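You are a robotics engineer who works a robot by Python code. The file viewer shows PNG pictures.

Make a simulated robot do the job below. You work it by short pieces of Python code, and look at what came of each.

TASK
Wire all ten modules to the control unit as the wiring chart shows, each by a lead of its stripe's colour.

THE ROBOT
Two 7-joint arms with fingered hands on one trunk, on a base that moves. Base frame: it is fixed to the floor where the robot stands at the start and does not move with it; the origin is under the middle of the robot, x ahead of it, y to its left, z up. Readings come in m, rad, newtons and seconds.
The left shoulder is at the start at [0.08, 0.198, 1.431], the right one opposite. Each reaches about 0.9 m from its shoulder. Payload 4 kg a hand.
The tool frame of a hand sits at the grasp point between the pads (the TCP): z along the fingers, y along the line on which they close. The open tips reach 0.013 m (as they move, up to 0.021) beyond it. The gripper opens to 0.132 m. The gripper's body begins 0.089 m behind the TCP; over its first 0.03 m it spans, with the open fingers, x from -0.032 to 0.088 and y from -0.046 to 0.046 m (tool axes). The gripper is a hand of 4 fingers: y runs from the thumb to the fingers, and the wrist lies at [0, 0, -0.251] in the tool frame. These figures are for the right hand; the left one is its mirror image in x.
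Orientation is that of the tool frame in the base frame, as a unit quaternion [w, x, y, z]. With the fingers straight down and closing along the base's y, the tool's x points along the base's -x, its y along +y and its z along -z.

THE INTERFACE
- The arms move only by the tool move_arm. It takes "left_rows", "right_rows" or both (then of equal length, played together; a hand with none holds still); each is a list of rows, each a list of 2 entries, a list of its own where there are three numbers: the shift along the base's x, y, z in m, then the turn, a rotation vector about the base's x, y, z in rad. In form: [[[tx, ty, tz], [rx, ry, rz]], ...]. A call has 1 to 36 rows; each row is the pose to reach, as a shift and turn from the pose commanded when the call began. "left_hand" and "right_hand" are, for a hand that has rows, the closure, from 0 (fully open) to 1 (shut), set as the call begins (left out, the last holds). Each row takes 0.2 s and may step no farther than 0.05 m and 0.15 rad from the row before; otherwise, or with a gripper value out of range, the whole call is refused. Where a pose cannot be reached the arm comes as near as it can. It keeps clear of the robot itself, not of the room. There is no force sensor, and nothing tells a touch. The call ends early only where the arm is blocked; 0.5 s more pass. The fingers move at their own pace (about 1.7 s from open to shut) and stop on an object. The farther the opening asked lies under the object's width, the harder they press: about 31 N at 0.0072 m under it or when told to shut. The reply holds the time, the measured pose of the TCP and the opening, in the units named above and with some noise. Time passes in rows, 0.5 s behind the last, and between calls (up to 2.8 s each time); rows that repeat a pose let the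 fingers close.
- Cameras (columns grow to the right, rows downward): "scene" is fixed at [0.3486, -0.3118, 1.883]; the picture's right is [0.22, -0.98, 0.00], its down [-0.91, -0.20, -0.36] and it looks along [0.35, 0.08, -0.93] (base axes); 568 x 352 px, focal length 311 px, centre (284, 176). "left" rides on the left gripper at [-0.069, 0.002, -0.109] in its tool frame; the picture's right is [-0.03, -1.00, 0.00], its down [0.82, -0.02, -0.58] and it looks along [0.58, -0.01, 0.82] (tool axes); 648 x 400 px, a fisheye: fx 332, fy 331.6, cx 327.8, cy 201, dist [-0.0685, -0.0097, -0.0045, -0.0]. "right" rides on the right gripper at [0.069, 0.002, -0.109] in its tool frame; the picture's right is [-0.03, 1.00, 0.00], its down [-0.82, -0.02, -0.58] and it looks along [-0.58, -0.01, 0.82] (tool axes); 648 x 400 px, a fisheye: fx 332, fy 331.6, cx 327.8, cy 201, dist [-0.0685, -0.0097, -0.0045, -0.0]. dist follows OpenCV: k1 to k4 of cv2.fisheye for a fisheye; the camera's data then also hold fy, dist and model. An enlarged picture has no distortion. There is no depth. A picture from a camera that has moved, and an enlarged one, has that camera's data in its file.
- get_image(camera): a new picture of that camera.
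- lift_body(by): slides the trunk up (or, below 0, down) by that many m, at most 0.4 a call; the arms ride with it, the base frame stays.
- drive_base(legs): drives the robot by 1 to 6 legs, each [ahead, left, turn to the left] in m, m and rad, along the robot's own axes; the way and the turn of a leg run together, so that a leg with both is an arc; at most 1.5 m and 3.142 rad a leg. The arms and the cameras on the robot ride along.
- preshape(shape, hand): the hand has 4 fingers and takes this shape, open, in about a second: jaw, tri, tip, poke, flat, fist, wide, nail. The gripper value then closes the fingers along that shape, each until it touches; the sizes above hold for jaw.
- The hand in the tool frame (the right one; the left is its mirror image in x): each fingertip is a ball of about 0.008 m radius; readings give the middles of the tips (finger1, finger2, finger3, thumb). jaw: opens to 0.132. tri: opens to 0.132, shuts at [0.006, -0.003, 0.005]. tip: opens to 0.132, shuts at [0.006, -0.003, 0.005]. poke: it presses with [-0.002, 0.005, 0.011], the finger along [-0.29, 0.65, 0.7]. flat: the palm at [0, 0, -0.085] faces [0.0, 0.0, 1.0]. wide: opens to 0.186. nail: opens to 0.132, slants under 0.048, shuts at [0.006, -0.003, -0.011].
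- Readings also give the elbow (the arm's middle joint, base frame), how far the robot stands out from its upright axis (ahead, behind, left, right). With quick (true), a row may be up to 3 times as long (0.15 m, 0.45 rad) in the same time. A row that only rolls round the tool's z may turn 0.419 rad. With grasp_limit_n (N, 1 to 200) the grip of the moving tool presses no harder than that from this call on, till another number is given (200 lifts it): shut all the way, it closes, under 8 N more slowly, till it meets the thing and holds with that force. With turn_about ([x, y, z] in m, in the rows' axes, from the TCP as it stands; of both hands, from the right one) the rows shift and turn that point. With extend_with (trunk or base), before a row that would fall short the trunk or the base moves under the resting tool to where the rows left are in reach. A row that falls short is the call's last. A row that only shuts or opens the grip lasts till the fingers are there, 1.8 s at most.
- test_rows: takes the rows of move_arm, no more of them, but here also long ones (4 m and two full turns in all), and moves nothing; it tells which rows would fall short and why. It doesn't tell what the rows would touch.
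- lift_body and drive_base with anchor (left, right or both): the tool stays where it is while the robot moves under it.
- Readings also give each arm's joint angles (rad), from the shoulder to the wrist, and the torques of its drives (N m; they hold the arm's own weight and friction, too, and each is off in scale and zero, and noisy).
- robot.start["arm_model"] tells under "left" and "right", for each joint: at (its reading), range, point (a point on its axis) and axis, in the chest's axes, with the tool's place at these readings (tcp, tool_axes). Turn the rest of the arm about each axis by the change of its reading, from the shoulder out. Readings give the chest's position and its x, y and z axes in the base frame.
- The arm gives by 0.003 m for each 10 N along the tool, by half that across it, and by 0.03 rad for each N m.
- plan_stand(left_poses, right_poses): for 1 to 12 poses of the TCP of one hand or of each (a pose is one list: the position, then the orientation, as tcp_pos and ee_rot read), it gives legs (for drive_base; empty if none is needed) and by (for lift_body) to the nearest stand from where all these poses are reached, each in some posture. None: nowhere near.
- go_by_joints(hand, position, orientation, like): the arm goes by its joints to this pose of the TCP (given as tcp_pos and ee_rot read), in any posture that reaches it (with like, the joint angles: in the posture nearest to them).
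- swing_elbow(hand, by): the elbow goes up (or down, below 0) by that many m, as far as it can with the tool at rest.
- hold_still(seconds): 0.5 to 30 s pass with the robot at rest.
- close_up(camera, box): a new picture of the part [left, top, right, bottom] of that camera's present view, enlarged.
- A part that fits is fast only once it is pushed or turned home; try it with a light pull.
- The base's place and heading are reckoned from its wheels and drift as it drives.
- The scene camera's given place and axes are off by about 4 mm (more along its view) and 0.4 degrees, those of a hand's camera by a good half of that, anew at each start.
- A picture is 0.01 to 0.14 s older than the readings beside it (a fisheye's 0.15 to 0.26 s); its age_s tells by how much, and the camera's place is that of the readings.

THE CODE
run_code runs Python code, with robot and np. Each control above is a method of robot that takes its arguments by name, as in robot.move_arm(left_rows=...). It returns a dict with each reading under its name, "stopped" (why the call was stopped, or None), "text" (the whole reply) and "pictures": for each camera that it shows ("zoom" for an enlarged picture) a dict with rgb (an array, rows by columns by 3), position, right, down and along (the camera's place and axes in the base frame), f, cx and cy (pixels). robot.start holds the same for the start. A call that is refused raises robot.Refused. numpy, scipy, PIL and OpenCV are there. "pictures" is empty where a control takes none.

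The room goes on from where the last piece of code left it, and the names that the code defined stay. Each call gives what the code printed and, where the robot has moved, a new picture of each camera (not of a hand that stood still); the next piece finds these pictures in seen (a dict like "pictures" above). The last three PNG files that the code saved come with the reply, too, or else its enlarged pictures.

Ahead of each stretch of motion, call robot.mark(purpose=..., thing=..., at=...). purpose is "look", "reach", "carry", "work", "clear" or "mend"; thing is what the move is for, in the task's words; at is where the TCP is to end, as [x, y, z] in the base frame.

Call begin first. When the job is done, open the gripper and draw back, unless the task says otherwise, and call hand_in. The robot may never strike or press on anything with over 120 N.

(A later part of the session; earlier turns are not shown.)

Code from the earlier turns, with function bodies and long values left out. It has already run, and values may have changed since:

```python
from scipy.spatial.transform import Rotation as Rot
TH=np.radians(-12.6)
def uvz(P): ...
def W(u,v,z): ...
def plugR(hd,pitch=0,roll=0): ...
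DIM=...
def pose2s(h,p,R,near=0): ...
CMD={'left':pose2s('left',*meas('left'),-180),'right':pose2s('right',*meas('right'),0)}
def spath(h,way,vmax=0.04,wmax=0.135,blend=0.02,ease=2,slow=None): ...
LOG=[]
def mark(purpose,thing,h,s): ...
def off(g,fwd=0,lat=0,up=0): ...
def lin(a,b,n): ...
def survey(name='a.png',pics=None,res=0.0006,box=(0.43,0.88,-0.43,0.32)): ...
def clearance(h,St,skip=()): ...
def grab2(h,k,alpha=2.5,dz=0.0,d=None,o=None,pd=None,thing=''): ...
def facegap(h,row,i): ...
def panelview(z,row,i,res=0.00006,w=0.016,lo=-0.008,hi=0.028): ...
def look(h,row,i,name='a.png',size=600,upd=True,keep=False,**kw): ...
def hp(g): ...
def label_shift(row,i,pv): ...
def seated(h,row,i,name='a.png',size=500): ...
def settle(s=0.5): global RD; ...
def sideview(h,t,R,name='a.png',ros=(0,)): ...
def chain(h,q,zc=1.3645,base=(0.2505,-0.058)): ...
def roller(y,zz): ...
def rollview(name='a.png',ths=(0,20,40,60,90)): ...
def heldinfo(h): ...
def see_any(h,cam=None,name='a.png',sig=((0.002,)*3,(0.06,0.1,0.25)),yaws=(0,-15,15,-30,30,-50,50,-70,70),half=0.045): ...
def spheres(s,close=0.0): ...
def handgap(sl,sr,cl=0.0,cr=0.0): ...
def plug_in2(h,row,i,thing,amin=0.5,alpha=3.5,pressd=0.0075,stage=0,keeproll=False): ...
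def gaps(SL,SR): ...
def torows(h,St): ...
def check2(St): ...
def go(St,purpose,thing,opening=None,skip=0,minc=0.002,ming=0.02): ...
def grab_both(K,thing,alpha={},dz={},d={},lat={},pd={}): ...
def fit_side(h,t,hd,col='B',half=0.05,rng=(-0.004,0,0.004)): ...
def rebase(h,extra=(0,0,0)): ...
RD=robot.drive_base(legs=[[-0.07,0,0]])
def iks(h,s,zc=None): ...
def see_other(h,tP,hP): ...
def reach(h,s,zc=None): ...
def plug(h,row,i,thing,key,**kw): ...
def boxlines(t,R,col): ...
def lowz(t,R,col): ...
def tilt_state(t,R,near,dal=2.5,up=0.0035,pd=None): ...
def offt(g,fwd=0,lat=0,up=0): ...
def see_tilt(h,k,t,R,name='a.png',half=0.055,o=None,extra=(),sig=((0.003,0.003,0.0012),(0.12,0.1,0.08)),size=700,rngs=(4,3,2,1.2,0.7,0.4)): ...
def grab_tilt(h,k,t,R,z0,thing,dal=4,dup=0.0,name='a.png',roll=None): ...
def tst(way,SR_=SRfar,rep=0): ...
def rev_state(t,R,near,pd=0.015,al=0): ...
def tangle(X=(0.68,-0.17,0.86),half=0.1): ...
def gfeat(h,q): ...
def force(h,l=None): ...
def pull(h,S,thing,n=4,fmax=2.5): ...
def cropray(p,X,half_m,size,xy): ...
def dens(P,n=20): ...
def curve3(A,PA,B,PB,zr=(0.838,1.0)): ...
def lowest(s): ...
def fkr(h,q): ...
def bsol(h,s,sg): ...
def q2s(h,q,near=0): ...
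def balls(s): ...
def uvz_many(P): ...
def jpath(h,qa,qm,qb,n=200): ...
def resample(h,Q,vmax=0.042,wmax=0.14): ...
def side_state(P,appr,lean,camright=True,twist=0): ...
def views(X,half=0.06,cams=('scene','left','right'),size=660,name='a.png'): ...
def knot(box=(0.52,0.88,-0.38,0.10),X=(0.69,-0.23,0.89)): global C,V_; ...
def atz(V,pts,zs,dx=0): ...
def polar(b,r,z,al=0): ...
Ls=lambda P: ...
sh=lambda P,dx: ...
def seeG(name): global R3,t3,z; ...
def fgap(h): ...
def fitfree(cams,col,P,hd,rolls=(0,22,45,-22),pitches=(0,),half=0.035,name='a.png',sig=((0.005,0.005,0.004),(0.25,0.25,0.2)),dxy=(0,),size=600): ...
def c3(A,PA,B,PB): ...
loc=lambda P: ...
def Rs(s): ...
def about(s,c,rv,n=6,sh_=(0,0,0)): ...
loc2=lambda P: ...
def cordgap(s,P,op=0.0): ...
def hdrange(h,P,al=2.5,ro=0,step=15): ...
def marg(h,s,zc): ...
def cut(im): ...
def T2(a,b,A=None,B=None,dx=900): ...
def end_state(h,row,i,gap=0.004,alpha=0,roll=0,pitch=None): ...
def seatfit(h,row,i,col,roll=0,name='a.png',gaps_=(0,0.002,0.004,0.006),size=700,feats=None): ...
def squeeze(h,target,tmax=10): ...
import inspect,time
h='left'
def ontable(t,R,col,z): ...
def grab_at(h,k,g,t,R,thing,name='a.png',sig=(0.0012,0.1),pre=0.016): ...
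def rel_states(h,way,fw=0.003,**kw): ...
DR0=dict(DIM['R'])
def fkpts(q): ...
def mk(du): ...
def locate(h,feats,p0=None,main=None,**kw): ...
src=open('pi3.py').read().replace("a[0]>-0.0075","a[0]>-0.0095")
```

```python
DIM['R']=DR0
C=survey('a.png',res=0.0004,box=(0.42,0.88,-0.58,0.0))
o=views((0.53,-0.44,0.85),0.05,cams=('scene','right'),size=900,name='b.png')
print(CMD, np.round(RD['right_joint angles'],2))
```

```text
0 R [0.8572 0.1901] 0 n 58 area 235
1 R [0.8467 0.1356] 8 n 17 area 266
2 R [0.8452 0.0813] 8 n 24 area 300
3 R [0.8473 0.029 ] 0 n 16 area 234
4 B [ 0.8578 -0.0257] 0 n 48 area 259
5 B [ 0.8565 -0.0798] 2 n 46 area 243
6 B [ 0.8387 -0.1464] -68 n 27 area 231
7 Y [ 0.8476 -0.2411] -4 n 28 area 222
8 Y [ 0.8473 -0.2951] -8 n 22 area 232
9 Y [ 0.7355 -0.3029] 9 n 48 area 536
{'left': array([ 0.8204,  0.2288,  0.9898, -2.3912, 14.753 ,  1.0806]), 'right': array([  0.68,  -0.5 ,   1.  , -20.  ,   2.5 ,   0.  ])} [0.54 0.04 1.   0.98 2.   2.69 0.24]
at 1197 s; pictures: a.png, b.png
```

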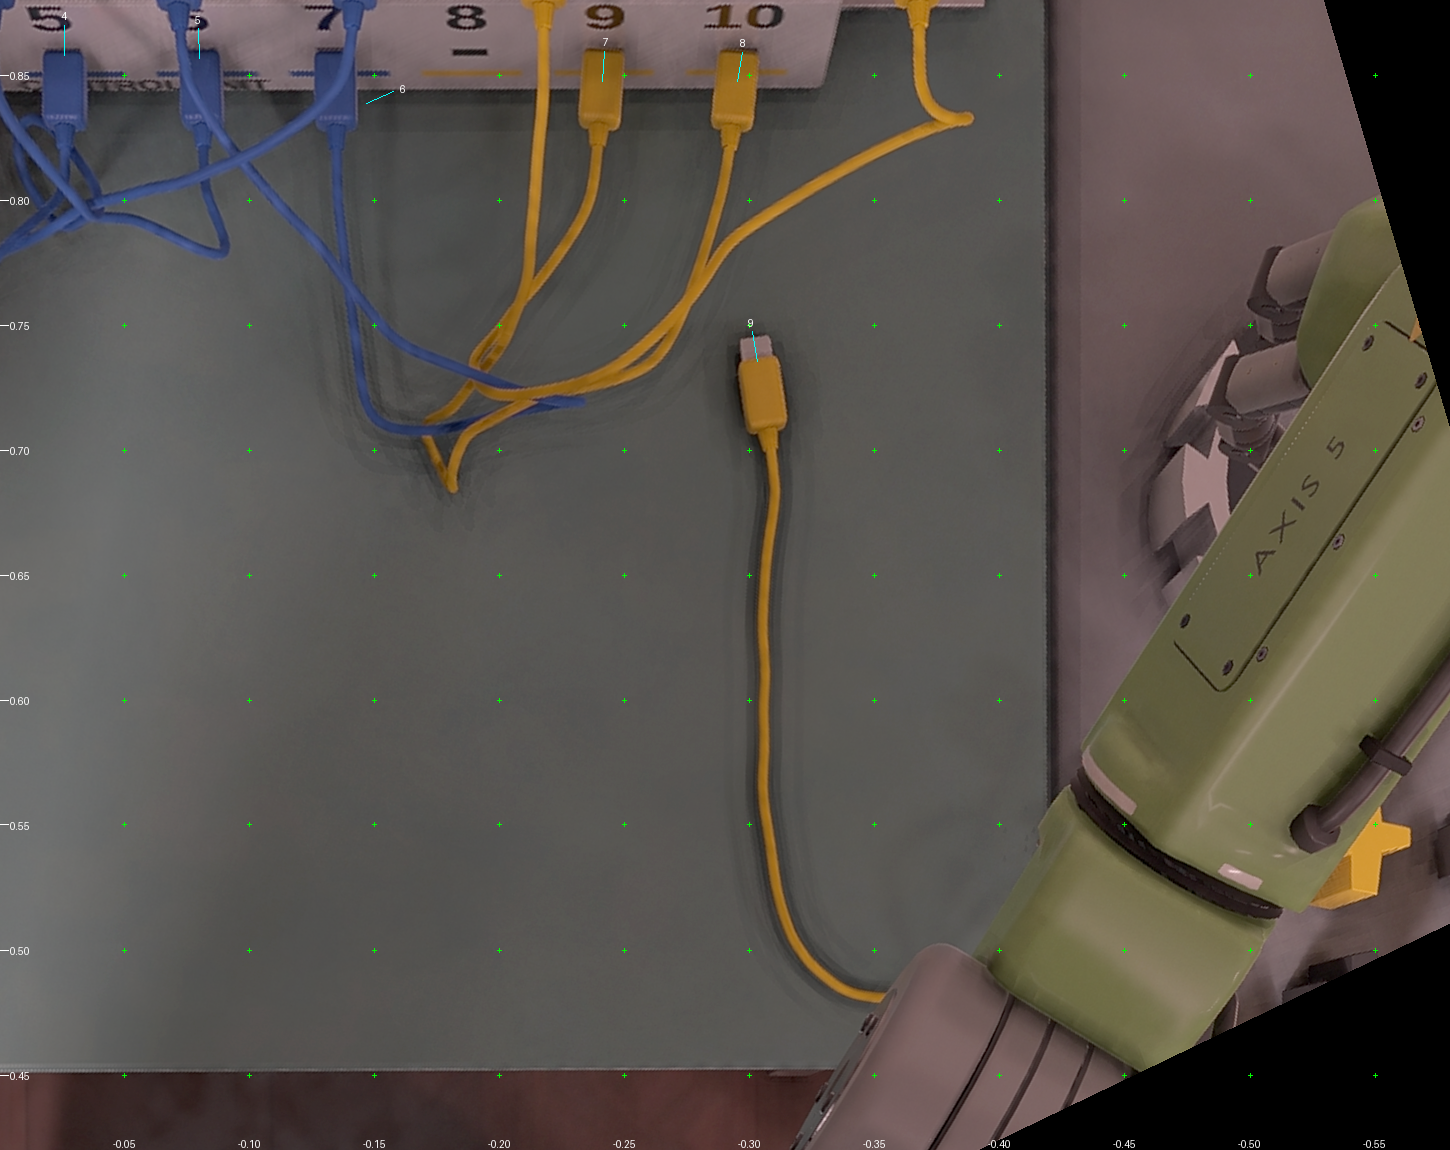

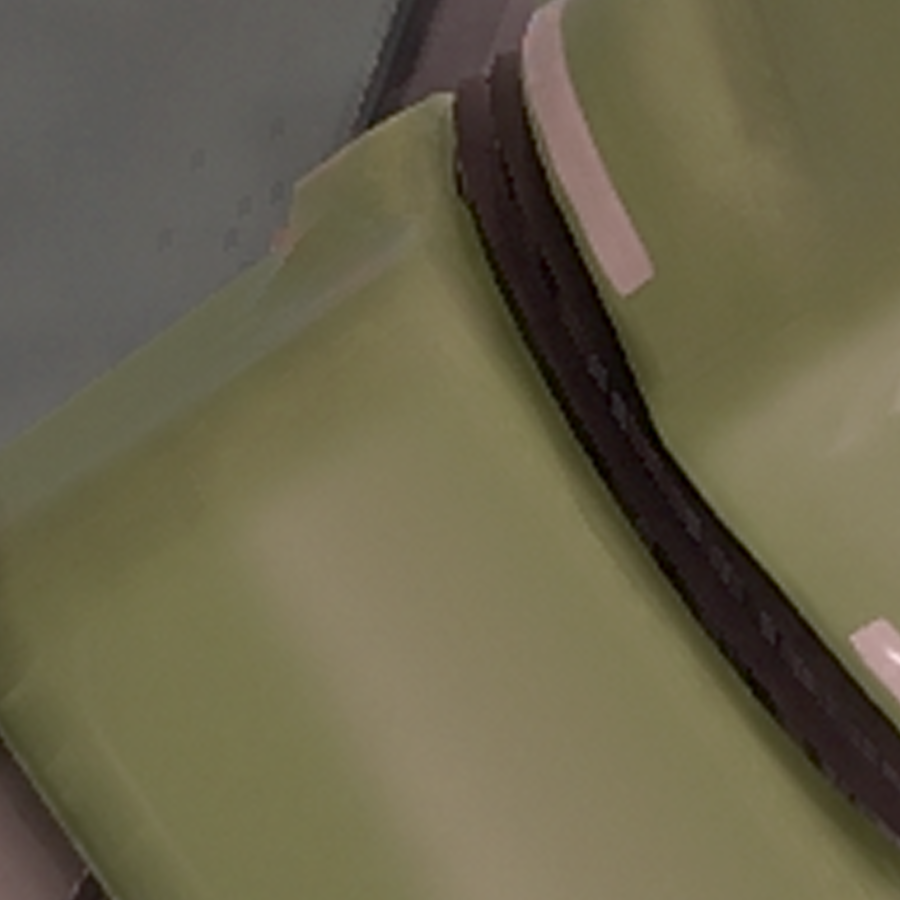

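```python
def logstate(h,r):
    q=r[h+'_ee_rot'];R=Rot.from_quat([q[1],q[2],q[3],q[0]]).as_matrix();return pose2s(h,np.array(r[h+'_tcp_pos']),R,0)
for j,r in enumerate(LOG):
    try: a_,b_=logstate('left',r),logstate('right',r)
    except Exception as ex: print(ex);break
    if max(abs(a_[5]),abs(b_[5]))>25 or np.linalg.norm(a_[:3]-b_[:3])<0.05:
        print(j,r['time'],'L',a_.round(3),round(r['left_width']*1000),'R',b_.round(3),round(r['right_width']*1000))
```

```text
104 254.0 L [  0.7     0.159   0.99  -85.192   2.351   0.079] 23 R [  0.714  -0.063   0.956  99.792  -0.17  -90.062] 1
105 254.5 L [  0.699   0.159   0.99  -85.192   2.351   0.079] 23 R [  0.714  -0.064   0.956  99.677  -0.173 -89.947] 1
106 257.3 L [  0.71   -0.03    0.997 -79.513   4.703   0.087] 23 R [  0.715  -0.064   0.955  99.677  -0.173 -89.947] 1
107 257.8 L [  0.71   -0.03    0.997 -79.513   4.703   0.087] 23 R [  0.715  -0.064   0.955  99.677  -0.173 -89.947] 1
108 259.1 L [  0.708  -0.039   0.958 -75.525   4.697  -0.239] 23 R [  0.715  -0.064   0.955  99.677  -0.173 -89.947] 1
109 260.8 L [  0.708  -0.039   0.958 -75.525   4.697  -0.239] 11 R [  0.715  -0.064   0.955  99.68   -0.059 -89.944] 1
110 261.3 L [  0.708  -0.039   0.958 -75.525   4.697  -0.239] 10 R [  0.714  -0.064   0.955  99.68   -0.059 -89.944] 1
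152 340.7 L [  0.685   0.074   0.965 -79.921  -0.224  89.766] 0 R [ 0.597 -0.387  0.963 60.146  2.27  -0.249] 25
153 341.2 L [  0.685   0.074   0.965 -79.921  -0.224  89.766] 0 R [ 0.597 -0.387  0.963 60.146  2.27  -0.249] 25
154 344.3 L [  0.685   0.075   0.964 -79.865  -0.051  89.712] 0 R [  0.694   0.046   1.007 103.165   4.62    0.058] 25
155 344.8 L [  0.685   0.075   0.964 -79.865  -0.051  89.712] 0 R [  0.694   0.043   1.007 103.169   4.701  -0.023] 25
156 346.8 L [  0.685   0.075   0.964 -79.865  -0.051  89.712] 0 R [  0.688   0.048   0.966 101.402   4.706  -0.437] 25
157 348.7 L [  0.685   0.075   0.965 -79.864   0.178  89.717] 0 R [  0.689   0.049   0.966 101.239   4.706  -0.431] 12
180 396.4 L [ 0.765  0.268  1.04  -9.682  4.677 -0.014] 23 R [  0.564  -0.019   0.892 123.299 -25.236  28.029] 24
181 396.9 L [ 0.765  0.269  1.04  -9.682  4.677 -0.014] 23 R [  0.564  -0.019   0.892 123.299 -25.236  28.029] 24
182 398.3 L [ 0.765  0.269  1.04  -9.682  4.677 -0.014] 23 R [  0.556  -0.042   0.859 122.197 -26.22   27.028] 24
183 400.0 L [ 0.765  0.269  1.04  -9.682  4.677 -0.014] 23 R [  0.557  -0.042   0.859 122.197 -26.22   27.028] 10
210 481.6 L [  0.696  -0.11    0.985   0.1    -0.182 -24.878] 0 R [ 0.67  -0.19   0.896  0.365  9.701 27.656] 17
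211 482.2 L [  0.696  -0.11    0.985   0.1    -0.182 -24.878] 0 R [ 0.67  -0.19   0.896  0.365  9.701 27.656] 17
215 493.4 L [  0.696  -0.109   0.985   0.065  -0.279 -25.026] 0 R [ 0.677 -0.175  0.863  0.26   5.715 14.854] 0
217 498.8 L [  0.696  -0.11    0.985   0.189  -0.306 -25.003] 0 R [ 0.659 -0.194  0.877  0.488  7.867  9.855] 0
218 499.4 L [  0.696  -0.109   0.985   0.189  -0.306 -25.003] 0 R [ 0.659 -0.194  0.877  0.488  7.867  9.855] 0
305 745.7 L [  0.701  -0.17    0.862 -89.579   0.196  -0.305] 11 R [  0.698  -0.266   0.889  87.563   0.053 -29.829] 26
306 746.4 L [  0.701  -0.17    0.862 -89.579   0.196  -0.305] 11 R [  0.698  -0.266   0.888  87.605   0.209 -29.809] 26
307 759.2 L [  0.702  -0.17    0.861 -89.579   0.196  -0.305] 11 R [  0.699  -0.263   0.889  87.587   0.141 -29.897] 0
308 763.8 L [  0.701  -0.179   0.86  -89.579   0.196  -0.305] 11 R [  0.7    -0.286   0.881  87.605   0.209 -29.809] 0
309 769.4 L [  0.704  -0.187   0.859 -89.579   0.196  -0.305] 11 R [  0.702  -0.293   0.883  87.587   0.141 -29.897] 0
310 773.4 L [  0.704  -0.187   0.859 -89.579   0.196  -0.305] 24 R [  0.705  -0.319   0.883  87.605   0.209 -29.809] 0
336 868.2 L [  0.629   0.152   0.965 -75.576  19.963  -0.074] 6 R [  0.701  -0.202   0.901  28.755  18.325 -34.932] 6
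337 868.9 L [  0.629   0.152   0.965 -75.576  19.963  -0.074] 6 R [  0.701  -0.202   0.901  28.755  18.325 -34.932] 6
338 870.7 L [  0.629   0.152   0.965 -75.576  19.963  -0.074] 6 R [  0.708  -0.196   0.893  28.755  18.325 -34.932] 6
339 876.4 L [  0.63    0.152   0.964 -75.591  20.044   0.01 ] 6 R [  0.713  -0.189   0.901  18.714 -11.027 -34.31 ] 6
340 877.9 L [  0.629   0.152   0.964 -75.591  20.044   0.01 ] 6 R [  0.719  -0.179   0.898  18.556 -11.105 -34.431] 6
341 879.2 L [  0.629   0.152   0.964 -75.591  20.044   0.01 ] 6 R [  0.722  -0.181   0.895  18.492 -10.961 -34.335] 6
344 886.0 L [  0.629   0.152   0.965 -75.508  19.87   -0.002] 6 R [  0.714  -0.192   0.895  19.053  24.162 -27.917] 0
345 889.2 L [  0.629   0.152   0.965 -75.508  19.87   -0.002] 6 R [  0.716  -0.192   0.881  19.156  22.199 -27.97 ] 0
352 913.0 L [  0.705   0.031   1.168 -76.108 -14.802  49.57 ] 6 R [ 0.672 -0.174  0.854 -5.006  0.453  0.07 ] 0
353 917.8 L [  0.711  -0.      1.214 -75.741 -14.565  51.807] 6 R [ 0.672 -0.174  0.854 -5.005  0.584 -0.026] 0
354 921.7 L [  0.714  -0.026   1.25  -75.803 -14.784  53.886] 6 R [ 0.672 -0.174  0.854 -5.005  0.584 -0.026] 0
355 925.8 L [  0.719  -0.001   1.271 -75.803 -14.784  53.886] 6 R [ 0.672 -0.174  0.854 -5.005  0.584 -0.026] 0
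356 930.6 L [  0.657   0.074   1.284 -75.952 -14.857  53.867] 6 R [ 0.672 -0.174  0.854 -5.006  0.453  0.07 ] 0
357 931.8 L [  0.656   0.075   1.284 -75.803 -14.784  53.886] 6 R [ 0.672 -0.174  0.854 -5.005  0.584 -0.026] 0
at 1197 s; pictures: none, as the robot has not moved
```

```python
gR=np.array([0.536,-0.431,0.851,-112,0,0]);preR=gR+[0,0,0.05,0,0,0]
def hov(F,psi=0,pitch=0,x1=-0.007,x2=-0.021,rel=28,beta=0,rollR=90):
    Rp=plugR(TH+np.radians(psi),np.radians(pitch),0);F=W(*F)
    # right hand: reversed, wrist on the plug's right
    R1=Rp@Rot.from_rotvec([np.radians(rollR),0,0]).as_matrix()@Rot.from_rotvec([0,0,np.pi]).as_matrix()@Rot.from_rotvec([0,-np.radians(beta),0]).as_matrix()
    e=Rot.from_matrix(plugR(TH).T@R1).as_euler('ZYX',degrees=True);sR=np.r_[uvz(F+x1*Rp[:,0]),-180+(e[0]+360)%360-180,-e[1],e[2]]
    sL=np.r_[uvz(F+x2*Rp[:,0]),psi,pitch+rel,0];return sL,sR
for F,psi in[((0.63,-0.22,0.97),0),((0.63,-0.22,0.97),20),((0.66,-0.2,1.02),0),((0.63,-0.2,0.97),-25)]:
    sL,sR=hov(F,psi)
    SR=spath('right',[preR+[0.03,-0.01,0.05,20,0,0],preR,gR,gR+[0,0.01,0.06,0,0,0],(gR+sR)/2+[0,0,0.04,0,0,0],sR])
    SL=spath('left',[CMD['left']+[-0.03,0,0.05,0,0,0],(0.68,0.05,1.08,0,15,0),offt(sL,0,0,0.05)]);SL=np.r_[np.repeat(SL[:1],max(0,len(SR)-len(SL)),0),SL,[sL]]
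    print(F,psi,sL.round(3),sR.round(3),handgap(sL,sR),check2({'left':SL,'right':SR}).split('\n')[0][:300])
for al in(24,28,32):
    s8=np.array([0.8225,-0.19,0.886,0,al,0])
    print(al,clearance('left',[s8]),check2({'left':spath('left',[CMD['left']+[-0.03,0,0.05,0,0,0],(0.68,0.05,1.08,0,15,0),(0.72,-0.18,1.0,0,al,0),s8])}).split('\n')[0][:200])
```

```text
(0.63, -0.22, 0.97) 0 [ 0.609 -0.22   0.97   0.    28.     0.   ] [   0.623   -0.22     0.97  -180.      -0.     -90.   ] (0.0096, (np.int64(11), np.int64(11))) right hand would fall short: row 22, 23, 24, 25, 26, 27, 28, 29, 30, 31 (row 22: joint 4, 6 at its end (1 is at the shoulder); short by 0.007 m and 0.07 rad; another posture of the arm reaches the last pose; with extend_with the robot looks for a place from which the rows are in reach)
(0.63, -0.22, 0.97) 20 [ 0.61  -0.227  0.97  20.    28.     0.   ] [   0.623   -0.222    0.97  -160.       0.     -90.   ] (0.0096, (np.int64(11), np.int64(11))) left hand would fall short: row 28, 29, 30 (row 28: the arm would meet the other arm; short by 0.026 m and 0.035 rad; the last pose is in reach with the trunk moved by -0.05 m; with extend_with the robot looks for a place from which the rows are in reach)
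(0.66, -0.2, 1.02) 0 [ 0.639 -0.2    1.02   0.    28.     0.   ] [   0.653   -0.2      1.02  -180.      -0.     -90.   ] (0.0096, (np.int64(11), np.int64(11))) right hand would fall short: row 21, 22, 23, 24, 25, 26, 27, 28, 29, 30, 31 (row 21: joint 4, 6 at its end (1 is at the shoulder); short by 0.007 m and 0.052 rad; another posture of the arm reaches the last pose; with extend_with the robot looks for a place from which the rows are in reach)
(0.63, -0.2, 0.97) -25 [  0.611  -0.191   0.97  -25.     28.      0.   ] [   0.624   -0.197    0.97  -205.      -0.     -90.   ] (0.0096, (np.int64(11), np.int64(11))) right hand would fall short: row 28, 29, 30, 31, 32, 33, 34 (row 28: joint 5, 7 at its end (1 is at the shoulder); short by 0.015 m and 0.157 rad; another posture of the arm reaches the last pose; with extend_with the robot looks for a place from which the rows are in reach)
24 (0.003, (0, 9), 0, 10) every row is in reach
28 (0.0028, (0, 9), 0, 10) every row is in reach
32 (0.0024, (0, 9), 0, 10) every row is in reach
at 1197 s; pictures: scene
```

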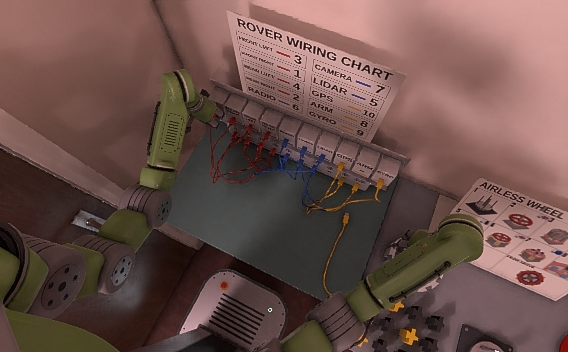

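```python
from scipy.spatial.transform import Slerp
def st_from(P,Rw,near):
    e=Rot.from_matrix(plugR(TH).T@Rw).as_euler('ZYX',degrees=True);return np.r_[P,near+(e[0]-near+180)%360-180,-e[1],e[2]]
def hov(F,psi=0,pitch=0,phi=0,side=1,x1=-0.007,x2=-0.021,rel=28,beta=0):
    Rp=plugR(TH+np.radians(psi),np.radians(pitch),np.radians(phi));F=W(*F)
    R1=Rp@Rot.from_rotvec([side*np.pi/2,0,0]).as_matrix()@Rot.from_rotvec([0,0,np.pi]).as_matrix()@Rot.from_rotvec([0,-np.radians(beta),0]).as_matrix()
    R2=Rp@Rot.from_rotvec([0,-np.radians(rel),0]).as_matrix()
    return st_from(uvz(F+x2*Rp[:,0]),R2,psi),st_from(uvz(F+x1*Rp[:,0]),R1,psi-180)
t0=time.time();GOOD=[]
for F in[(0.62,-0.27,0.96),(0.70,-0.12,1.06),(0.60,-0.15,0.96)]:
  for side,psis in((1,(-45,-20,0,20,45,65)),(-1,(45,65,90,110))):
    for psi in psis:
      for ph in(0,30):
        sL,sR=hov(F,psi,0,-side*ph,side)
        up=gR+[0,0.01,0.06,0,0,0]
        SR=np.array([preR,gR,up]+lin(up,sR,8))
        tx=check2({'right':SR}).split('\n')[0]
        okR='every row' in tx
        tx2=''
        if okR:
            SL=np.array([CMD['left']+[-0.03,0,0.05,0,0,0]]+[np.array((0.68,0.05,1.10,0,15,0))]*8+[offt(sL,0,0,0.05),sL])
            tx2=check2({'left':SL,'right':np.r_[SR[:-1],[sR]]}).split('\n')[0]
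            if 'every row' in tx2: GOOD.append((F,side,psi,ph))
        print(F,side,psi,ph,'|',tx[28:100] if not okR else 'R ok','|',tx2[:110])
print(time.time()-t0,GOOD)
```

```text
(0.62, -0.27, 0.96) 1 -45 0 |  row 9, 10, 11 (row 9: joint 6, 7 at its end (1 is at the shoulder); sho | 
(0.62, -0.27, 0.96) 1 -45 30 |  row 8, 9, 10, 11 (row 8: joint 6, 7 at its end (1 is at the shoulder);  | 
(0.62, -0.27, 0.96) 1 -20 0 |  row 10, 11 (row 10: joint 5, 6 at its end (1 is at the shoulder); short | 
(0.62, -0.27, 0.96) 1 -20 30 |  row 10, 11 (row 10: joint 6, 7 at its end (1 is at the shoulder); short | 
(0.62, -0.27, 0.96) 1 0 0 |  row 8, 9, 10, 11 (row 8: joint 4, 6 at its end (1 is at the shoulder);  | 
(0.62, -0.27, 0.96) 1 0 30 |  row 11 (row 11: joint 6, 7 at its end (1 is at the shoulder); short by  | 
(0.62, -0.27, 0.96) 1 20 0 |  row 7, 8, 9, 10, 11 (row 7: joint 4, 6 at its end (1 is at the shoulder | 
(0.62, -0.27, 0.96) 1 20 30 | R ok | every row is in reach
(0.62, -0.27, 0.96) 1 45 0 |  row 7, 8, 9, 10, 11 (row 7: joint 4, 6 at its end (1 is at the shoulder | 
(0.62, -0.27, 0.96) 1 45 30 |  row 9, 10, 11 (row 9: joint 4, 6 at its end (1 is at the shoulder); sho | 
(0.62, -0.27, 0.96) 1 65 0 |  row 7, 8, 9, 10, 11 (row 7: joint 4, 6 at its end (1 is at the shoulder | 
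(0.62, -0.27, 0.96) 1 65 30 |  row 8, 9, 10, 11 (row 8: joint 4, 6 at its end (1 is at the shoulder);  | 
(0.62, -0.27, 0.96) -1 45 0 |  row 7, 8, 9, 10, 11 (row 7: joint 7 at its end (1 is at the shoulder);  | 
(0.62, -0.27, 0.96) -1 45 30 |  row 8, 9, 10, 11 (row 8: joint 7 at its end (1 is at the shoulder); sho | 
(0.62, -0.27, 0.96) -1 65 0 |  row 7, 8, 9, 10, 11 (row 7: the arm would meet the robot's body; short  | 
(0.62, -0.27, 0.96) -1 65 30 |  row 9, 10, 11 (row 9: joint 7 at its end (1 is at the shoulder); short  | 
(0.62, -0.27, 0.96) -1 90 0 |  row 7, 8, 9, 10, 11 (row 7: the arm would meet the robot's body; short  | 
(0.62, -0.27, 0.96) -1 90 30 |  row 8, 9, 10, 11 (row 8: the arm would meet the robot's body; short by  | 
(0.62, -0.27, 0.96) -1 110 0 |  row 7, 8, 9, 10, 11 (row 7: joint 5 at its end (1 is at the shoulder);  | 
(0.62, -0.27, 0.96) -1 110 30 |  row 8, 9, 10, 11 (row 8: joint 4, 5 at its end (1 is at the shoulder);  | 
(0.7, -0.12, 1.06) 1 -45 0 |  row 8, 9, 10, 11 (row 8: joint 6, 7 at its end (1 is at the shoulder);  | 
(0.7, -0.12, 1.06) 1 -45 30 |  row 7, 8, 9, 10, 11 (row 7: joint 6, 7 at its end (1 is at the shoulder | 
(0.7, -0.12, 1.06) 1 -20 0 |  row 8, 9, 10, 11 (row 8: joint 6, 7 at its end (1 is at the shoulder);  | 
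(0.7, -0.12, 1.06) 1 -20 30 |  row 8, 9, 10, 11 (row 8: joint 6, 7 at its end (1 is at the shoulder);  | 
(0.7, -0.12, 1.06) 1 0 0 |  row 7, 8, 9, 10, 11 (row 7: joint 4, 6 at its end (1 is at the shoulder | 
(0.7, -0.12, 1.06) 1 0 30 |  row 9, 10, 11 (row 9: joint 6, 7 at its end (1 is at the shoulder); sho | 
(0.7, -0.12, 1.06) 1 20 0 |  row 7, 8, 9, 10, 11 (row 7: joint 4, 6 at its end (1 is at the shoulder | 
(0.7, -0.12, 1.06) 1 20 30 |  row 10, 11 (row 10: joint 6, 7 at its end (1 is at the shoulder); short | 
(0.7, -0.12, 1.06) 1 45 0 |  row 6, 7, 8, 9, 10, 11 (row 6: joint 4, 6 at its end (1 is at the shoul | 
(0.7, -0.12, 1.06) 1 45 30 |  row 8, 9, 10, 11 (row 8: joint 4, 6 at its end (1 is at the shoulder);  | 
(0.7, -0.12, 1.06) 1 65 0 |  row 6, 7, 8, 9, 10, 11 (row 6: joint 4, 6 at its end (1 is at the shoul | 
(0.7, -0.12, 1.06) 1 65 30 |  row 7, 8, 9, 10, 11 (row 7: joint 4, 6 at its end (1 is at the shoulder | 
(0.7, -0.12, 1.06) -1 45 0 |  row 7, 8, 9, 10, 11 (row 7: joint 4, 7 at its end (1 is at the shoulder | 
(0.7, -0.12, 1.06) -1 45 30 |  row 8, 9, 10, 11 (row 8: joint 7 at its end (1 is at the shoulder); sho | 
(0.7, -0.12, 1.06) -1 65 0 |  row 7, 8, 9, 10, 11 (row 7: joint 7 at its end (1 is at the shoulder);  | 
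(0.7, -0.12, 1.06) -1 65 30 |  row 9, 10, 11 (row 9: joint 4, 7 at its end (1 is at the shoulder); sho | 
(0.7, -0.12, 1.06) -1 90 0 |  row 8, 9, 10, 11 (row 8: joint 7 at its end (1 is at the shoulder); sho | 
(0.7, -0.12, 1.06) -1 90 30 |  row 11 (row 11: joint 4, 7 at its end (1 is at the shoulder); short by  | 
(0.7, -0.12, 1.06) -1 110 0 |  row 9, 10, 11 (row 9: joint 4, 5 at its end (1 is at the shoulder); sho | 
(0.7, -0.12, 1.06) -1 110 30 | R ok | left hand would fall short: row 10, 11 (row 10: joint 4, 6 at its end (1 is at the shoulder); short by 0.114 m
(0.6, -0.15, 0.96) 1 -45 0 |  row 8, 9, 10, 11 (row 8: joint 6, 7 at its end (1 is at the shoulder);  | 
(0.6, -0.15, 0.96) 1 -45 30 |  row 8, 9, 10, 11 (row 8: joint 6, 7 at its end (1 is at the shoulder);  | 
(0.6, -0.15, 0.96) 1 -20 0 |  row 9, 10, 11 (row 9: joint 5, 6, 7 at its end (1 is at the shoulder);  | 
(0.6, -0.15, 0.96) 1 -20 30 |  row 9, 10, 11 (row 9: joint 6, 7 at its end (1 is at the shoulder); sho | 
(0.6, -0.15, 0.96) 1 0 0 |  row 10, 11 (row 10: joint 5, 6 at its end (1 is at the shoulder); short | 
(0.6, -0.15, 0.96) 1 0 30 |  row 10, 11 (row 10: joint 6, 7 at its end (1 is at the shoulder); short | 
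(0.6, -0.15, 0.96) 1 20 0 |  row 7, 8, 9, 10, 11 (row 7: joint 4, 6 at its end (1 is at the shoulder | 
(0.6, -0.15, 0.96) 1 20 30 |  row 11 (row 11: joint 6, 7 at its end (1 is at the shoulder); short by  | 
(0.6, -0.15, 0.96) 1 45 0 |  row 7, 8, 9, 10, 11 (row 7: joint 4, 6 at its end (1 is at the shoulder | 
(0.6, -0.15, 0.96) 1 45 30 |  row 10, 11 (row 10: joint 4, 6 at its end (1 is at the shoulder); short | 
(0.6, -0.15, 0.96) 1 65 0 |  row 7, 8, 9, 10, 11 (row 7: joint 4, 6 at its end (1 is at the shoulder | 
(0.6, -0.15, 0.96) 1 65 30 |  row 9, 10, 11 (row 9: joint 4, 6 at its end (1 is at the shoulder); sho | 
(0.6, -0.15, 0.96) -1 45 0 |  row 6, 7, 8, 9, 10, 11 (row 6: joint 7 at its end (1 is at the shoulder | 
(0.6, -0.15, 0.96) -1 45 30 |  row 7, 8, 9, 10, 11 (row 7: joint 7 at its end (1 is at the shoulder);  | 
(0.6, -0.15, 0.96) -1 65 0 |  row 7, 8, 9, 10, 11 (row 7: joint 7 at its end (1 is at the shoulder);  | 
(0.6, -0.15, 0.96) -1 65 30 |  row 8, 9, 10, 11 (row 8: joint 7 at its end (1 is at the shoulder); sho | 
(0.6, -0.15, 0.96) -1 90 0 |  row 6, 7, 8, 9, 10, 11 (row 6: the arm would meet the robot's body; sho | 
(0.6, -0.15, 0.96) -1 90 30 |  row 9, 10, 11 (row 9: joint 4, 7 at its end (1 is at the shoulder); sho | 
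(0.6, -0.15, 0.96) -1 110 0 |  row 6, 7, 8, 9, 10, 11 (row 6: the arm would meet the robot's body; sho | 
(0.6, -0.15, 0.96) -1 110 30 |  row 10, 11 (row 10: joint 4, 5 at its end (1 is at the shoulder); short | 
37.19049096107483 [((0.62, -0.27, 0.96), 1, 20, 30)]
at 1197 s; pictures: scene
```

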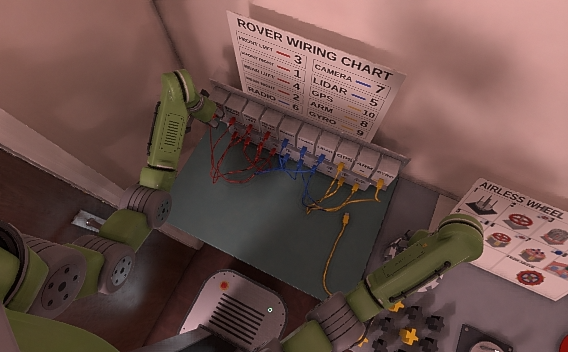

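```python
def tryho(F,psi,ph,pitch=0,rel=28,verbose=True):
    sL,sR=hov(F,psi,pitch,-ph,1,rel=rel)
    up=gR+[0,0.01,0.06,0,0,0]
    SR=np.array([preR,gR,up]+lin(up,sR,8)+[sR,sR])
    SL=np.array([CMD['left']+[-0.03,0,0.05,0,0,0]]+[np.array((0.68,0.05,1.10,0,15,0))]*9+[offt(sL,0,0,0.06),offt(sL,0,0,0.03),sL])
    tx=check2({'left':SL,'right':SR}).split('\n')[0]
    if verbose: print(F,psi,ph,pitch,'|',tx[:100],'| low R %.3f L %.3f'%(lowest(sR),lowest(sL)))
    return 'every row' in tx
for F in[(0.60,-0.25,0.93),(0.60,-0.30,0.93),(0.64,-0.30,0.96),(0.58,-0.2,0.93)]:
  for psi in(0,15,30,45):
    for ph in(40,50): tryho(F,psi,ph)
```

```text
(0.6, -0.25, 0.93) 0 40 0 | right hand would fall short: row 11, 12, 13 (row 11: joint 6, 7 at its end (1 is at the shoulder); s | low R 0.904 L 0.896
(0.6, -0.25, 0.93) 0 50 0 | left hand would fall short: row 11, 12, 13 (row 11: joint 3, 5 at its end (1 is at the shoulder); sh | low R 0.909 L 0.892
(0.6, -0.25, 0.93) 15 40 0 | every row is in reach | low R 0.904 L 0.896
(0.6, -0.25, 0.93) 15 50 0 | every row is in reach | low R 0.909 L 0.892
(0.6, -0.25, 0.93) 30 40 0 | left hand would fall short: row 13 (row 13: joint 3, 7 at its end (1 is at the shoulder); short by 0 | low R 0.904 L 0.896
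(0.6, -0.25, 0.93) 30 50 0 | left hand would fall short: row 11, 12, 13 (row 11: joint 7 at its end (1 is at the shoulder); short | low R 0.909 L 0.892
(0.6, -0.25, 0.93) 45 40 0 | left hand would fall short: row 11, 12, 13 (row 11: the arm would meet the other arm; short by 0.07  | low R 0.904 L 0.896
(0.6, -0.25, 0.93) 45 50 0 | left hand would fall short: row 11, 12, 13 (row 11: joint 7 at its end (1 is at the shoulder); short | low R 0.909 L 0.892
(0.6, -0.3, 0.93) 0 40 0 | right hand would fall short: row 11, 12, 13 (row 11: joint 6, 7 at its end (1 is at the shoulder); s | low R 0.904 L 0.896
(0.6, -0.3, 0.93) 0 50 0 | right hand would fall short: row 11, 12, 13 (row 11: joint 6, 7 at its end (1 is at the shoulder); s | low R 0.909 L 0.892
(0.6, -0.3, 0.93) 15 40 0 | every row is in reach | low R 0.904 L 0.896
(0.6, -0.3, 0.93) 15 50 0 | left hand would fall short: row 12, 13 (row 12: joint 7 at its end (1 is at the shoulder); short by  | low R 0.909 L 0.892
(0.6, -0.3, 0.93) 30 40 0 | left hand would fall short: row 11, 12, 13 (row 11: the arm would meet the other arm; short by 0.04  | low R 0.904 L 0.896
(0.6, -0.3, 0.93) 30 50 0 | left hand would fall short: row 11, 12, 13 (row 11: joint 7 at its end (1 is at the shoulder); short | low R 0.909 L 0.892
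(0.6, -0.3, 0.93) 45 40 0 | left hand would fall short: row 11, 12, 13 (row 11: the arm would meet the other arm; short by 0.106 | low R 0.904 L 0.896
(0.6, -0.3, 0.93) 45 50 0 | left hand would fall short: row 11, 12, 13 (row 11: the arm would meet the other arm; short by 0.084 | low R 0.909 L 0.892
(0.64, -0.3, 0.96) 0 40 0 | right hand would fall short: row 11, 12, 13 (row 11: joint 6, 7 at its end (1 is at the shoulder); s | low R 0.934 L 0.926
(0.64, -0.3, 0.96) 0 50 0 | left hand would fall short: row 11, 12, 13 (row 11: joint 5 at its end (1 is at the shoulder); short | low R 0.939 L 0.922
(0.64, -0.3, 0.96) 15 40 0 | every row is in reach | low R 0.934 L 0.926
(0.64, -0.3, 0.96) 15 50 0 | every row is in reach | low R 0.939 L 0.922
(0.64, -0.3, 0.96) 30 40 0 | left hand would fall short: row 11, 12 (row 11: the arm would meet the other arm; short by 0.037 m a | low R 0.934 L 0.926
(0.64, -0.3, 0.96) 30 50 0 | left hand would fall short: row 11, 12, 13 (row 11: joint 7 at its end (1 is at the shoulder); short | low R 0.939 L 0.922
(0.64, -0.3, 0.96) 45 40 0 | left hand would fall short: row 11, 12, 13 (row 11: the arm would meet the other arm; short by 0.095 | low R 0.934 L 0.926
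(0.64, -0.3, 0.96) 45 50 0 | left hand would fall short: row 11, 12, 13 (row 11: the arm would meet the other arm; short by 0.077 | low R 0.939 L 0.922
(0.58, -0.2, 0.93) 0 40 0 | right hand would fall short: row 10, 11, 12, 13 (row 10: joint 6, 7 at its end (1 is at the shoulder | low R 0.904 L 0.896
(0.58, -0.2, 0.93) 0 50 0 | left hand would fall short: row 11, 12, 13 (row 11: joint 5 at its end (1 is at the shoulder); short | low R 0.909 L 0.892
(0.58, -0.2, 0.93) 15 40 0 | right hand would fall short: row 11, 12, 13 (row 11: joint 6, 7 at its end (1 is at the shoulder); s | low R 0.904 L 0.896
(0.58, -0.2, 0.93) 15 50 0 | right hand would fall short: row 11, 12, 13 (row 11: joint 6, 7 at its end (1 is at the shoulder); s | low R 0.909 L 0.892
(0.58, -0.2, 0.93) 30 40 0 | left hand would fall short: row 13 (row 13: joint 7 at its end (1 is at the shoulder); short by 0.00 | low R 0.904 L 0.896
(0.58, -0.2, 0.93) 30 50 0 | left hand would fall short: row 11, 12, 13 (row 11: joint 7 at its end (1 is at the shoulder); short | low R 0.909 L 0.892
(0.58, -0.2, 0.93) 45 40 0 | left hand would fall short: row 11, 12, 13 (row 11: the arm would meet the other arm; short by 0.021 | low R 0.904 L 0.896
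(0.58, -0.2, 0.93) 45 50 0 | left hand would fall short: row 11, 12, 13 (row 11: joint 7 at its end (1 is at the shoulder); short | low R 0.909 L 0.892
at 1197 s; pictures: scene
```

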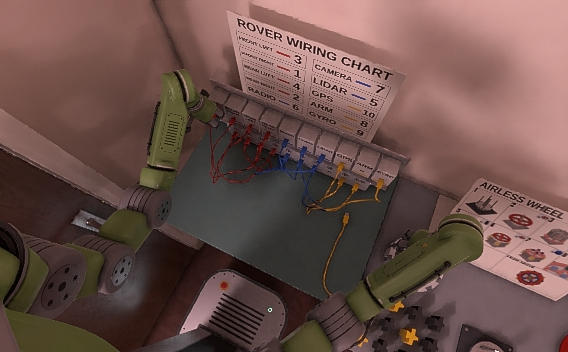

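```python
def tryho2(h1,F,psi,ph,side,pitch=0,rel=28,beta=0,res=0,full_=True):
    h2='left' if h1=='right' else 'right'
    s2,_=hov(F,psi,pitch,-side*(ph-res),side,rel=rel,beta=beta);_,s1=hov(F,psi,pitch,-side*ph,side,rel=rel,beta=beta)
    up=gR+[0,0.01,0.06,0,0,0]
    if h1=='right':
        S1=np.array([preR,preR,gR,up]+lin(up,s1,8)+[s1,s1,s1])
        S2=np.array([CMD['left']+[-0.03,0,0.05,0,0,0]]+[np.array((0.68,0.05,1.10,0,15,0))]*11+[offt(s2,0,0,0.06),offt(s2,0,0,0.03),s2])
    else:
        S1=np.array([CMD['left']+[-0.03,0,0.05,0,0,0],np.array((0.62,-0.1,1.05,-60,0,0)),gR,up]+lin(up,s1,8)+[s1,s1,s1])
        S2=np.array([np.array((0.70,-0.62,1.02,30,0,0))]*12+[offt(s2,0,0,0.06),offt(s2,0,0,0.03),s2])
    tx=check2({h1:S1,h2:S2}).split('\n')[0]
    return 'every row' in tx,tx,handgap(*((s2,s1) if h1=='right' else (s1,s2)))[0]
t0=time.time()
for F in[(0.66,-0.2,0.96),(0.68,-0.08,0.96)]:
  for psi in(50,70,90,110):
    for ph in(0,25,45):
        ok,tx,gp=tryho2('left',F,psi,ph,-1,pitch=-14,beta=-10);print(F,psi,ph,gp,tx[:120])
s8=np.array([0.8225,-0.19,0.886,0,28,0])
for al in(24,28,32):
    s8[4]=al;print(al,check2({'right':spath('right',[(0.68,-0.3,1.0,0,15,0),(0.76,-0.18,0.95,0,al,0),s8])}).split('\n')[0][:200])
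print(time.time()-t0)
```

```text
(0.66, -0.2, 0.96) 50 0 0.0041 left hand would fall short: row 3, 4, 5, 6, 7, 8, 9, 10, 11, 12, 13 (row 3: the arm is stretched; short by 0.038 m and 0
(0.66, -0.2, 0.96) 50 25 0.0041 left hand would fall short: row 3, 4, 5, 6, 7, 8, 9, 10, 11, 12, 13 (row 3: the arm is stretched; short by 0.038 m and 0
(0.66, -0.2, 0.96) 50 45 0.0041 left hand would fall short: row 3, 4, 5 (row 3: the arm is stretched; short by 0.038 m and 0.087 rad; another posture of
(0.66, -0.2, 0.96) 70 0 0.0041 left hand would fall short: row 3, 4, 5, 6, 7, 8, 9, 10, 11, 12, 13 (row 3: the arm is stretched; short by 0.038 m and 0
(0.66, -0.2, 0.96) 70 25 0.0041 left hand would fall short: row 3, 4, 5, 6, 7, 8, 9, 10, 11, 12, 13 (row 3: the arm is stretched; short by 0.038 m and 0
(0.66, -0.2, 0.96) 70 45 0.0041 left hand would fall short: row 3, 4, 5, 6 (row 3: the arm is stretched; short by 0.038 m and 0.087 rad; another posture
(0.66, -0.2, 0.96) 90 0 0.0041 left hand would fall short: row 3, 4, 5, 6, 7, 8, 9, 10, 11, 12, 13 (row 3: the arm is stretched; short by 0.038 m and 0
(0.66, -0.2, 0.96) 90 25 0.0041 left hand would fall short: row 3, 4, 5, 6, 7, 8, 9, 10, 11, 12, 13 (row 3: the arm is stretched; short by 0.038 m and 0
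(0.66, -0.2, 0.96) 90 45 0.0041 left hand would fall short: row 3, 4, 5, 6, 7, 8, 9, 10, 11, 12, 13 (row 3: the arm is stretched; short by 0.038 m and 0
(0.66, -0.2, 0.96) 110 0 0.0041 left hand would fall short: row 3, 4, 5, 6, 7, 8, 9, 10, 11, 12, 13 (row 3: the arm is stretched; short by 0.038 m and 0
(0.66, -0.2, 0.96) 110 25 0.0041 left hand would fall short: row 3, 4 (row 3: the arm is stretched; short by 0.038 m and 0.087 rad; the last pose is in r
(0.66, -0.2, 0.96) 110 45 0.0041 left hand would fall short: row 3, 4, 5, 6, 7, 8, 9, 10, 11, 12, 13 (row 3: the arm is stretched; short by 0.038 m and 0
(0.68, -0.08, 0.96) 50 0 0.0041 left hand would fall short: row 3, 4, 5, 6, 7, 8, 9, 10, 11 (row 3: the arm is stretched; short by 0.038 m and 0.087 rad
(0.68, -0.08, 0.96) 50 25 0.0041 left hand would fall short: row 3, 4, 5, 11, 12, 13, 14, 15 (row 3: the arm is stretched; short by 0.038 m and 0.087 rad
(0.68, -0.08, 0.96) 50 45 0.0041 left hand would fall short: row 3, 4, 12, 13, 14, 15 (row 3: the arm is stretched; short by 0.038 m and 0.087 rad; anoth
(0.68, -0.08, 0.96) 70 0 0.0041 left hand would fall short: row 3, 4, 5, 6, 7, 8, 9, 10, 11, 12, 13 (row 3: the arm is stretched; short by 0.038 m and 0
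(0.68, -0.08, 0.96) 70 25 0.0041 left hand would fall short: row 3, 4, 5, 6 (row 3: the arm is stretched; short by 0.038 m and 0.087 rad; another posture
(0.68, -0.08, 0.96) 70 45 0.0041 left hand would fall short: row 3, 4 (row 3: the arm is stretched; short by 0.038 m and 0.087 rad; another posture of th
(0.68, -0.08, 0.96) 90 0 0.0041 left hand would fall short: row 3, 4, 5, 6, 7, 8, 9, 10, 11, 12, 13 (row 3: the arm is stretched; short by 0.038 m and 0
(0.68, -0.08, 0.96) 90 25 0.0041 left hand would fall short: row 3, 4, 5, 6, 7, 8, 9, 10, 11, 12, 13 (row 3: the arm is stretched; short by 0.038 m and 0
(0.68, -0.08, 0.96) 90 45 0.0041 left hand would fall short: row 3, 4 (row 3: the arm is stretched; short by 0.038 m and 0.087 rad; another posture of th
(0.68, -0.08, 0.96) 110 0 0.0041 left hand would fall short: row 3, 4, 5, 6, 7, 8, 9, 10, 11, 12, 13 (row 3: the arm is stretched; short by 0.038 m and 0
(0.68, -0.08, 0.96) 110 25 0.0041 left hand would fall short: row 3, 4, 5, 6, 7, 8, 9, 10, 11, 12, 13 (row 3: the arm is stretched; short by 0.038 m and 0
(0.68, -0.08, 0.96) 110 45 0.0041 left hand would fall short: row 3, 4, 5 (row 3: the arm is stretched; short by 0.038 m and 0.087 rad; another posture of
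24 every row is in reach
28 every row is in reach
32 every row is in reach
34.46130180358887
at 1197 s; pictures: scene
```

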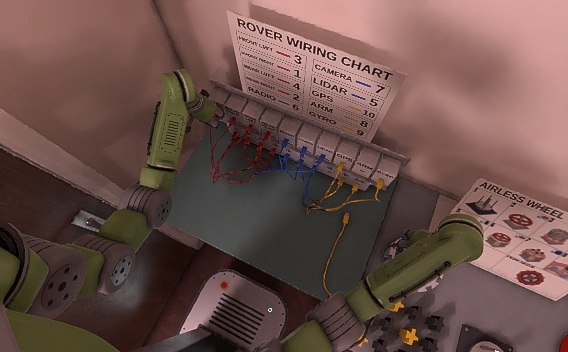

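```python
t0=time.time()
for beta in(-15,5):
  for F in[(0.62,-0.27,0.94)]:
    for pitch in(-25,0,15):
      print('beta',beta,F,'pitch',pitch)
      for ph in(25,40,55):
        row=[]
        for psi in(-15,0,15,30,45):
            ok,tx,gp=tryho2('right',F,psi,ph,1,pitch=pitch,beta=beta,res=10)
            import re
            m=re.search(r'^(\w)\w+ hand.*?: (joint [\d, ]+|the arm \w+ \w+ \w+ \w+|the arm is \w+)',tx)
            row.append('OK' if ok else (m.group(1)+':'+m.group(2).replace('joint ','').replace('the arm would meet the ','').strip() if m else tx[:20]))
        print('   phi',ph,row,gp)
print(time.time()-t0)
```

```text
beta -15 (0.62, -0.27, 0.94) pitch -25
   phi 25 ['r:6, 7', 'r:6, 7', 'r:6, 7', 'r:4, 6', 'l:other'] 0.001
   phi 40 ['r:6, 7', 'r:6, 7', 'r:6, 7', 'OK', 'l:other'] 0.001
   phi 55 ['l:5', 'l:5', 'r:6, 7', 'OK', 'l:7'] 0.001
beta -15 (0.62, -0.27, 0.94) pitch 0
   phi 25 ['r:6, 7', 'r:6, 7', 'r:5, 6', 'l:other', 'l:other'] 0.001
   phi 40 ['r:6, 7', 'r:6, 7', 'r:6, 7', 'l:other', 'l:other'] 0.001
   phi 55 ['l:5', 'r:6, 7', 'r:6, 7', 'l:7', 'l:other'] 0.001
beta -15 (0.62, -0.27, 0.94) pitch 15
   phi 25 ['r:5, 7', 'r:5, 6', 'l:other', 'l:other', 'l:other'] 0.001
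   phi 40 ['r:6, 7', 'r:5, 7', 'r:5, 6', 'l:other', 'l:other'] 0.001
   phi 55 ['l:5', 'r:7', 'l:7', 'l:other', 'l:other'] 0.001
beta 5 (0.62, -0.27, 0.94) pitch -25
   phi 25 ['r:6, 7', 'r:4, 6', 'r:4, 6', 'l:other', 'l:other'] 0.011
   phi 40 ['r:6, 7', 'r:4, 6, 7', 'r:4, 6', 'r:4, 6', 'l:other'] 0.011
   phi 55 ['l:5', 'l:5', 'r:4, 6, 7', 'r:4, 6', 'l:other'] 0.011
beta 5 (0.62, -0.27, 0.94) pitch 0
   phi 25 ['r:6, 7', 'OK', 'l:other', 'l:other', 'l:other'] 0.011
   phi 40 ['r:6, 7', 'r:6, 7', 'OK', 'l:other', 'l:other'] 0.011
   phi 55 ['l:5', 'r:6, 7', 'OK', 'l:7', 'l:other'] 0.011
beta 5 (0.62, -0.27, 0.94) pitch 15
   phi 25 ['r:5, 7', 'r:5, 6', 'l:other', 'l:other', 'l:other'] 0.011
   phi 40 ['r:6, 7', 'r:6, 7', 'l:other', 'l:other', 'l:other'] 0.011
   phi 55 ['l:5', 'r:6, 7', 'l:7', 'l:7', 'l:other'] 0.011
90.81623220443726
at 1197 s; pictures: scene
```

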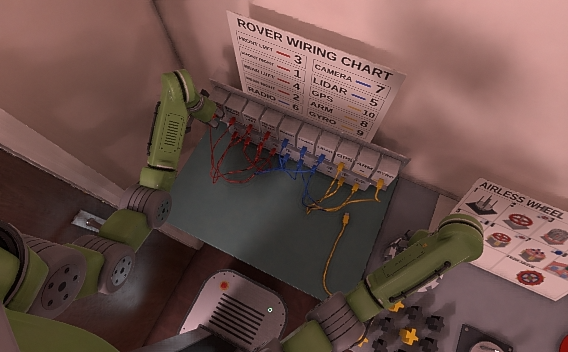

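```python
def hov3(F,psi,pitch,ph,res=0,x1=-0.006,x2=-0.022,rel=28,beta=15):
    F=W(*F);Rp=plugR(TH+np.radians(psi),np.radians(pitch),np.radians(-ph))
    R1=Rp@Rot.from_rotvec([np.pi/2,0,0]).as_matrix()@Rot.from_rotvec([0,-np.radians(beta),0]).as_matrix()
    R2=plugR(TH+np.radians(psi),np.radians(pitch),np.radians(-ph+res))@Rot.from_rotvec([0,-np.radians(rel),0]).as_matrix()
    return st_from(uvz(F+x2*Rp[:,0]),R2,psi),st_from(uvz(F+x1*Rp[:,0]+0.036*R1[:,0]),R1,psi)
gR=off(np.array([0.536,-0.431,0.851,68,0,0]),0.036);preR=gR+[0,0,0.05,0,0,0]
def tryho3(F,psi,pitch,ph,**kw):
    sL,sR=hov3(F,psi,pitch,ph,**kw);up=gR+[0,0.01,0.06,0,0,0]
    SR=np.array([preR,preR,gR,up]+lin(up,sR,8)+[sR,sR,sR])
    SL=np.array([CMD['left']+[-0.03,0,0.05,0,0,0]]+[np.array((0.68,0.05,1.10,0,15,0))]*11+[offt(sL,0,0,0.06),offt(sL,0,0,0.03),sL])
    tx=check2({'left':SL,'right':SR}).split('\n')[0]
    m=re.search(r'^(\w)\w+ hand.*?row (\d+).*?: (joint [\d, ]+|the arm \w+ \w+ \w+ \w+|the arm is \w+)',tx)
    return 'OK' if 'every row' in tx else (m.group(1)+m.group(2)+':'+m.group(3).replace('joint ','').replace('the arm would meet the ','').strip() if m else tx[:20])
print(handgap(*hov3((0.62,-0.27,0.94),-25,0,20),0.006,0.007),hov3((0.62,-0.27,0.94),-25,0,20))
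t0=time.time()
for beta in(15,-5):
  for F in[(0.62,-0.25,0.94)]:
    for pitch in(-20,0):
      print('beta',beta,F,'pitch',pitch)
      for ph in(0,20,40):
        print('   phi',ph,[tryho3(F,psi,pitch,ph,beta=beta) for psi in(-60,-45,-30,-15,0,15)])
print(time.time()-t0)
```

```text
(0.0016, (np.int64(11), np.int64(19))) (array([  0.6001,  -0.2607,   0.94  , -14.6931,  26.1779, -22.4025]), array([  0.6424,  -0.2901,   0.9432, -39.1327,   5.0785,  70.6299]))
beta 15 (0.62, -0.25, 0.94) pitch -20
   phi 0 ['r10:5, 6', 'r10:5, 6', 'r11:5, 6', 'r11:5, 6', 'r9:4, 6', 'r8:4, 6']
   phi 20 ['r10:5', 'r11:5', 'r11:5, 6', 'r12:5, 6', 'r12:5, 6', 'OK']
   phi 40 ['l15:5', 'l14:5', 'l13:5', 'l13:5', 'l15:5', 'OK']
beta 15 (0.62, -0.25, 0.94) pitch 0
   phi 0 ['r10:5, 6', 'r10:5, 6', 'r10:5, 6', 'r11:5, 6', 'r11:5, 6', 'l13:other']
   phi 20 ['l14:3, 5', 'l14:5', 'r11:5', 'r11:5, 6', 'r12:5, 6', 'r12:5, 6']
   phi 40 ['l13:5', 'l13:5', 'l13:5', 'l13:5', 'r12:5', 'OK']
beta -5 (0.62, -0.25, 0.94) pitch -20
   phi 0 ['r10:5, 6', 'r11:5, 6', 'r8:4, 6', 'r8:4, 6', 'r8:4, 6', 'l13:other']
   phi 20 ['r11:5, 6', 'r11:5, 6', 'r12:5, 6', 'r12:5, 6', 'r9:4, 6', 'r9:4, 6']
   phi 40 ['l15:5', 'l14:5', 'l13:5', 'l13:5', 'l15:5', 'r10:4, 6']
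beta -5 (0.62, -0.25, 0.94) pitch 0
   phi 0 ['r10:5, 6', 'r10:5, 6', 'r11:5, 6', 'r9:4, 6', 'l13:other', 'l13:other']
   phi 20 ['l14:3, 5', 'l14:5', 'r11:5, 6', 'r12:5, 6', 'OK', 'r10:4, 6']
   phi 40 ['l13:5', 'l13:5', 'l13:5', 'l13:5', 'OK', 'OK']
60.61029553413391
at 1197 s; pictures: scene
```

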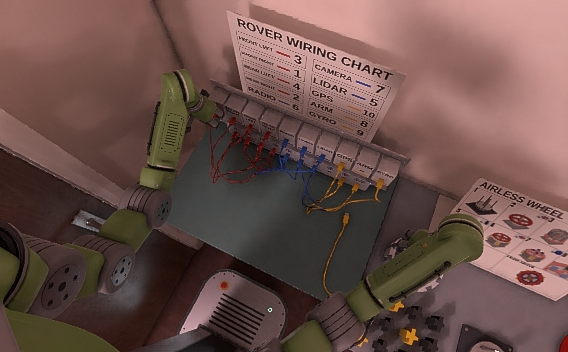

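```python
h='left';c=CMD[h].copy();c1=c+[0.003,0,0,0,0,0];CMD[h]=c1
SL=np.r_[[c1,c1,c1],spath(h,[c1+[-0.005,-0.003,0.016,0,0,0],c1+[-0.02,-0.004,0.05,0,0,0],(0.72,0.13,1.075,0,15,0),(0.63,-0.02,1.06,8,18,-12)],blend=0.012)];CMD[h]=c
SR=spath('right',[(0.60,-0.43,0.975,35,0,0),preR+[0,0,0.02,0,0,0],preR])
print(len(SL),len(SR),clearance('left',SL[4:]))
n=len(SL)-len(SR)
mark('clear','red lead for FRONT LEFT','left',SL[-1])
ok=go({'left':SL,'right':SR},'reach','yellow lead for ARM, first plug',{'left':0.034,'right':0.020},skip=4);settle()
o=views((0.533,-0.437,0.852),0.05,cams=('right','scene'),size=950,name='a.png')
```

```text
14 14 (0.0268, 'rack', 0, 0)
left t=1200.3 [ 0.6302 -0.0202  1.0604] [  8.3  17.9 -12.1] err mm [ 0.2 -0.2  0.4] deg [ 0.3 -0.1 -0.1] w=34.3 q [-0.43 -0.33  0.83  1.9   1.99  2.72  0.96]
right t=1200.3 [ 0.5489 -0.3977  0.9028] [68.  -2.1  0.2] err mm [-0.6 -0.1  1.8] deg [ 0.  -2.1  0.2] w=18.7 q [ 0.5  -0.69  1.26  1.21  2.31  2.22 -0.92]
at 1201 s; pictures: scene, right, left, a.png
```

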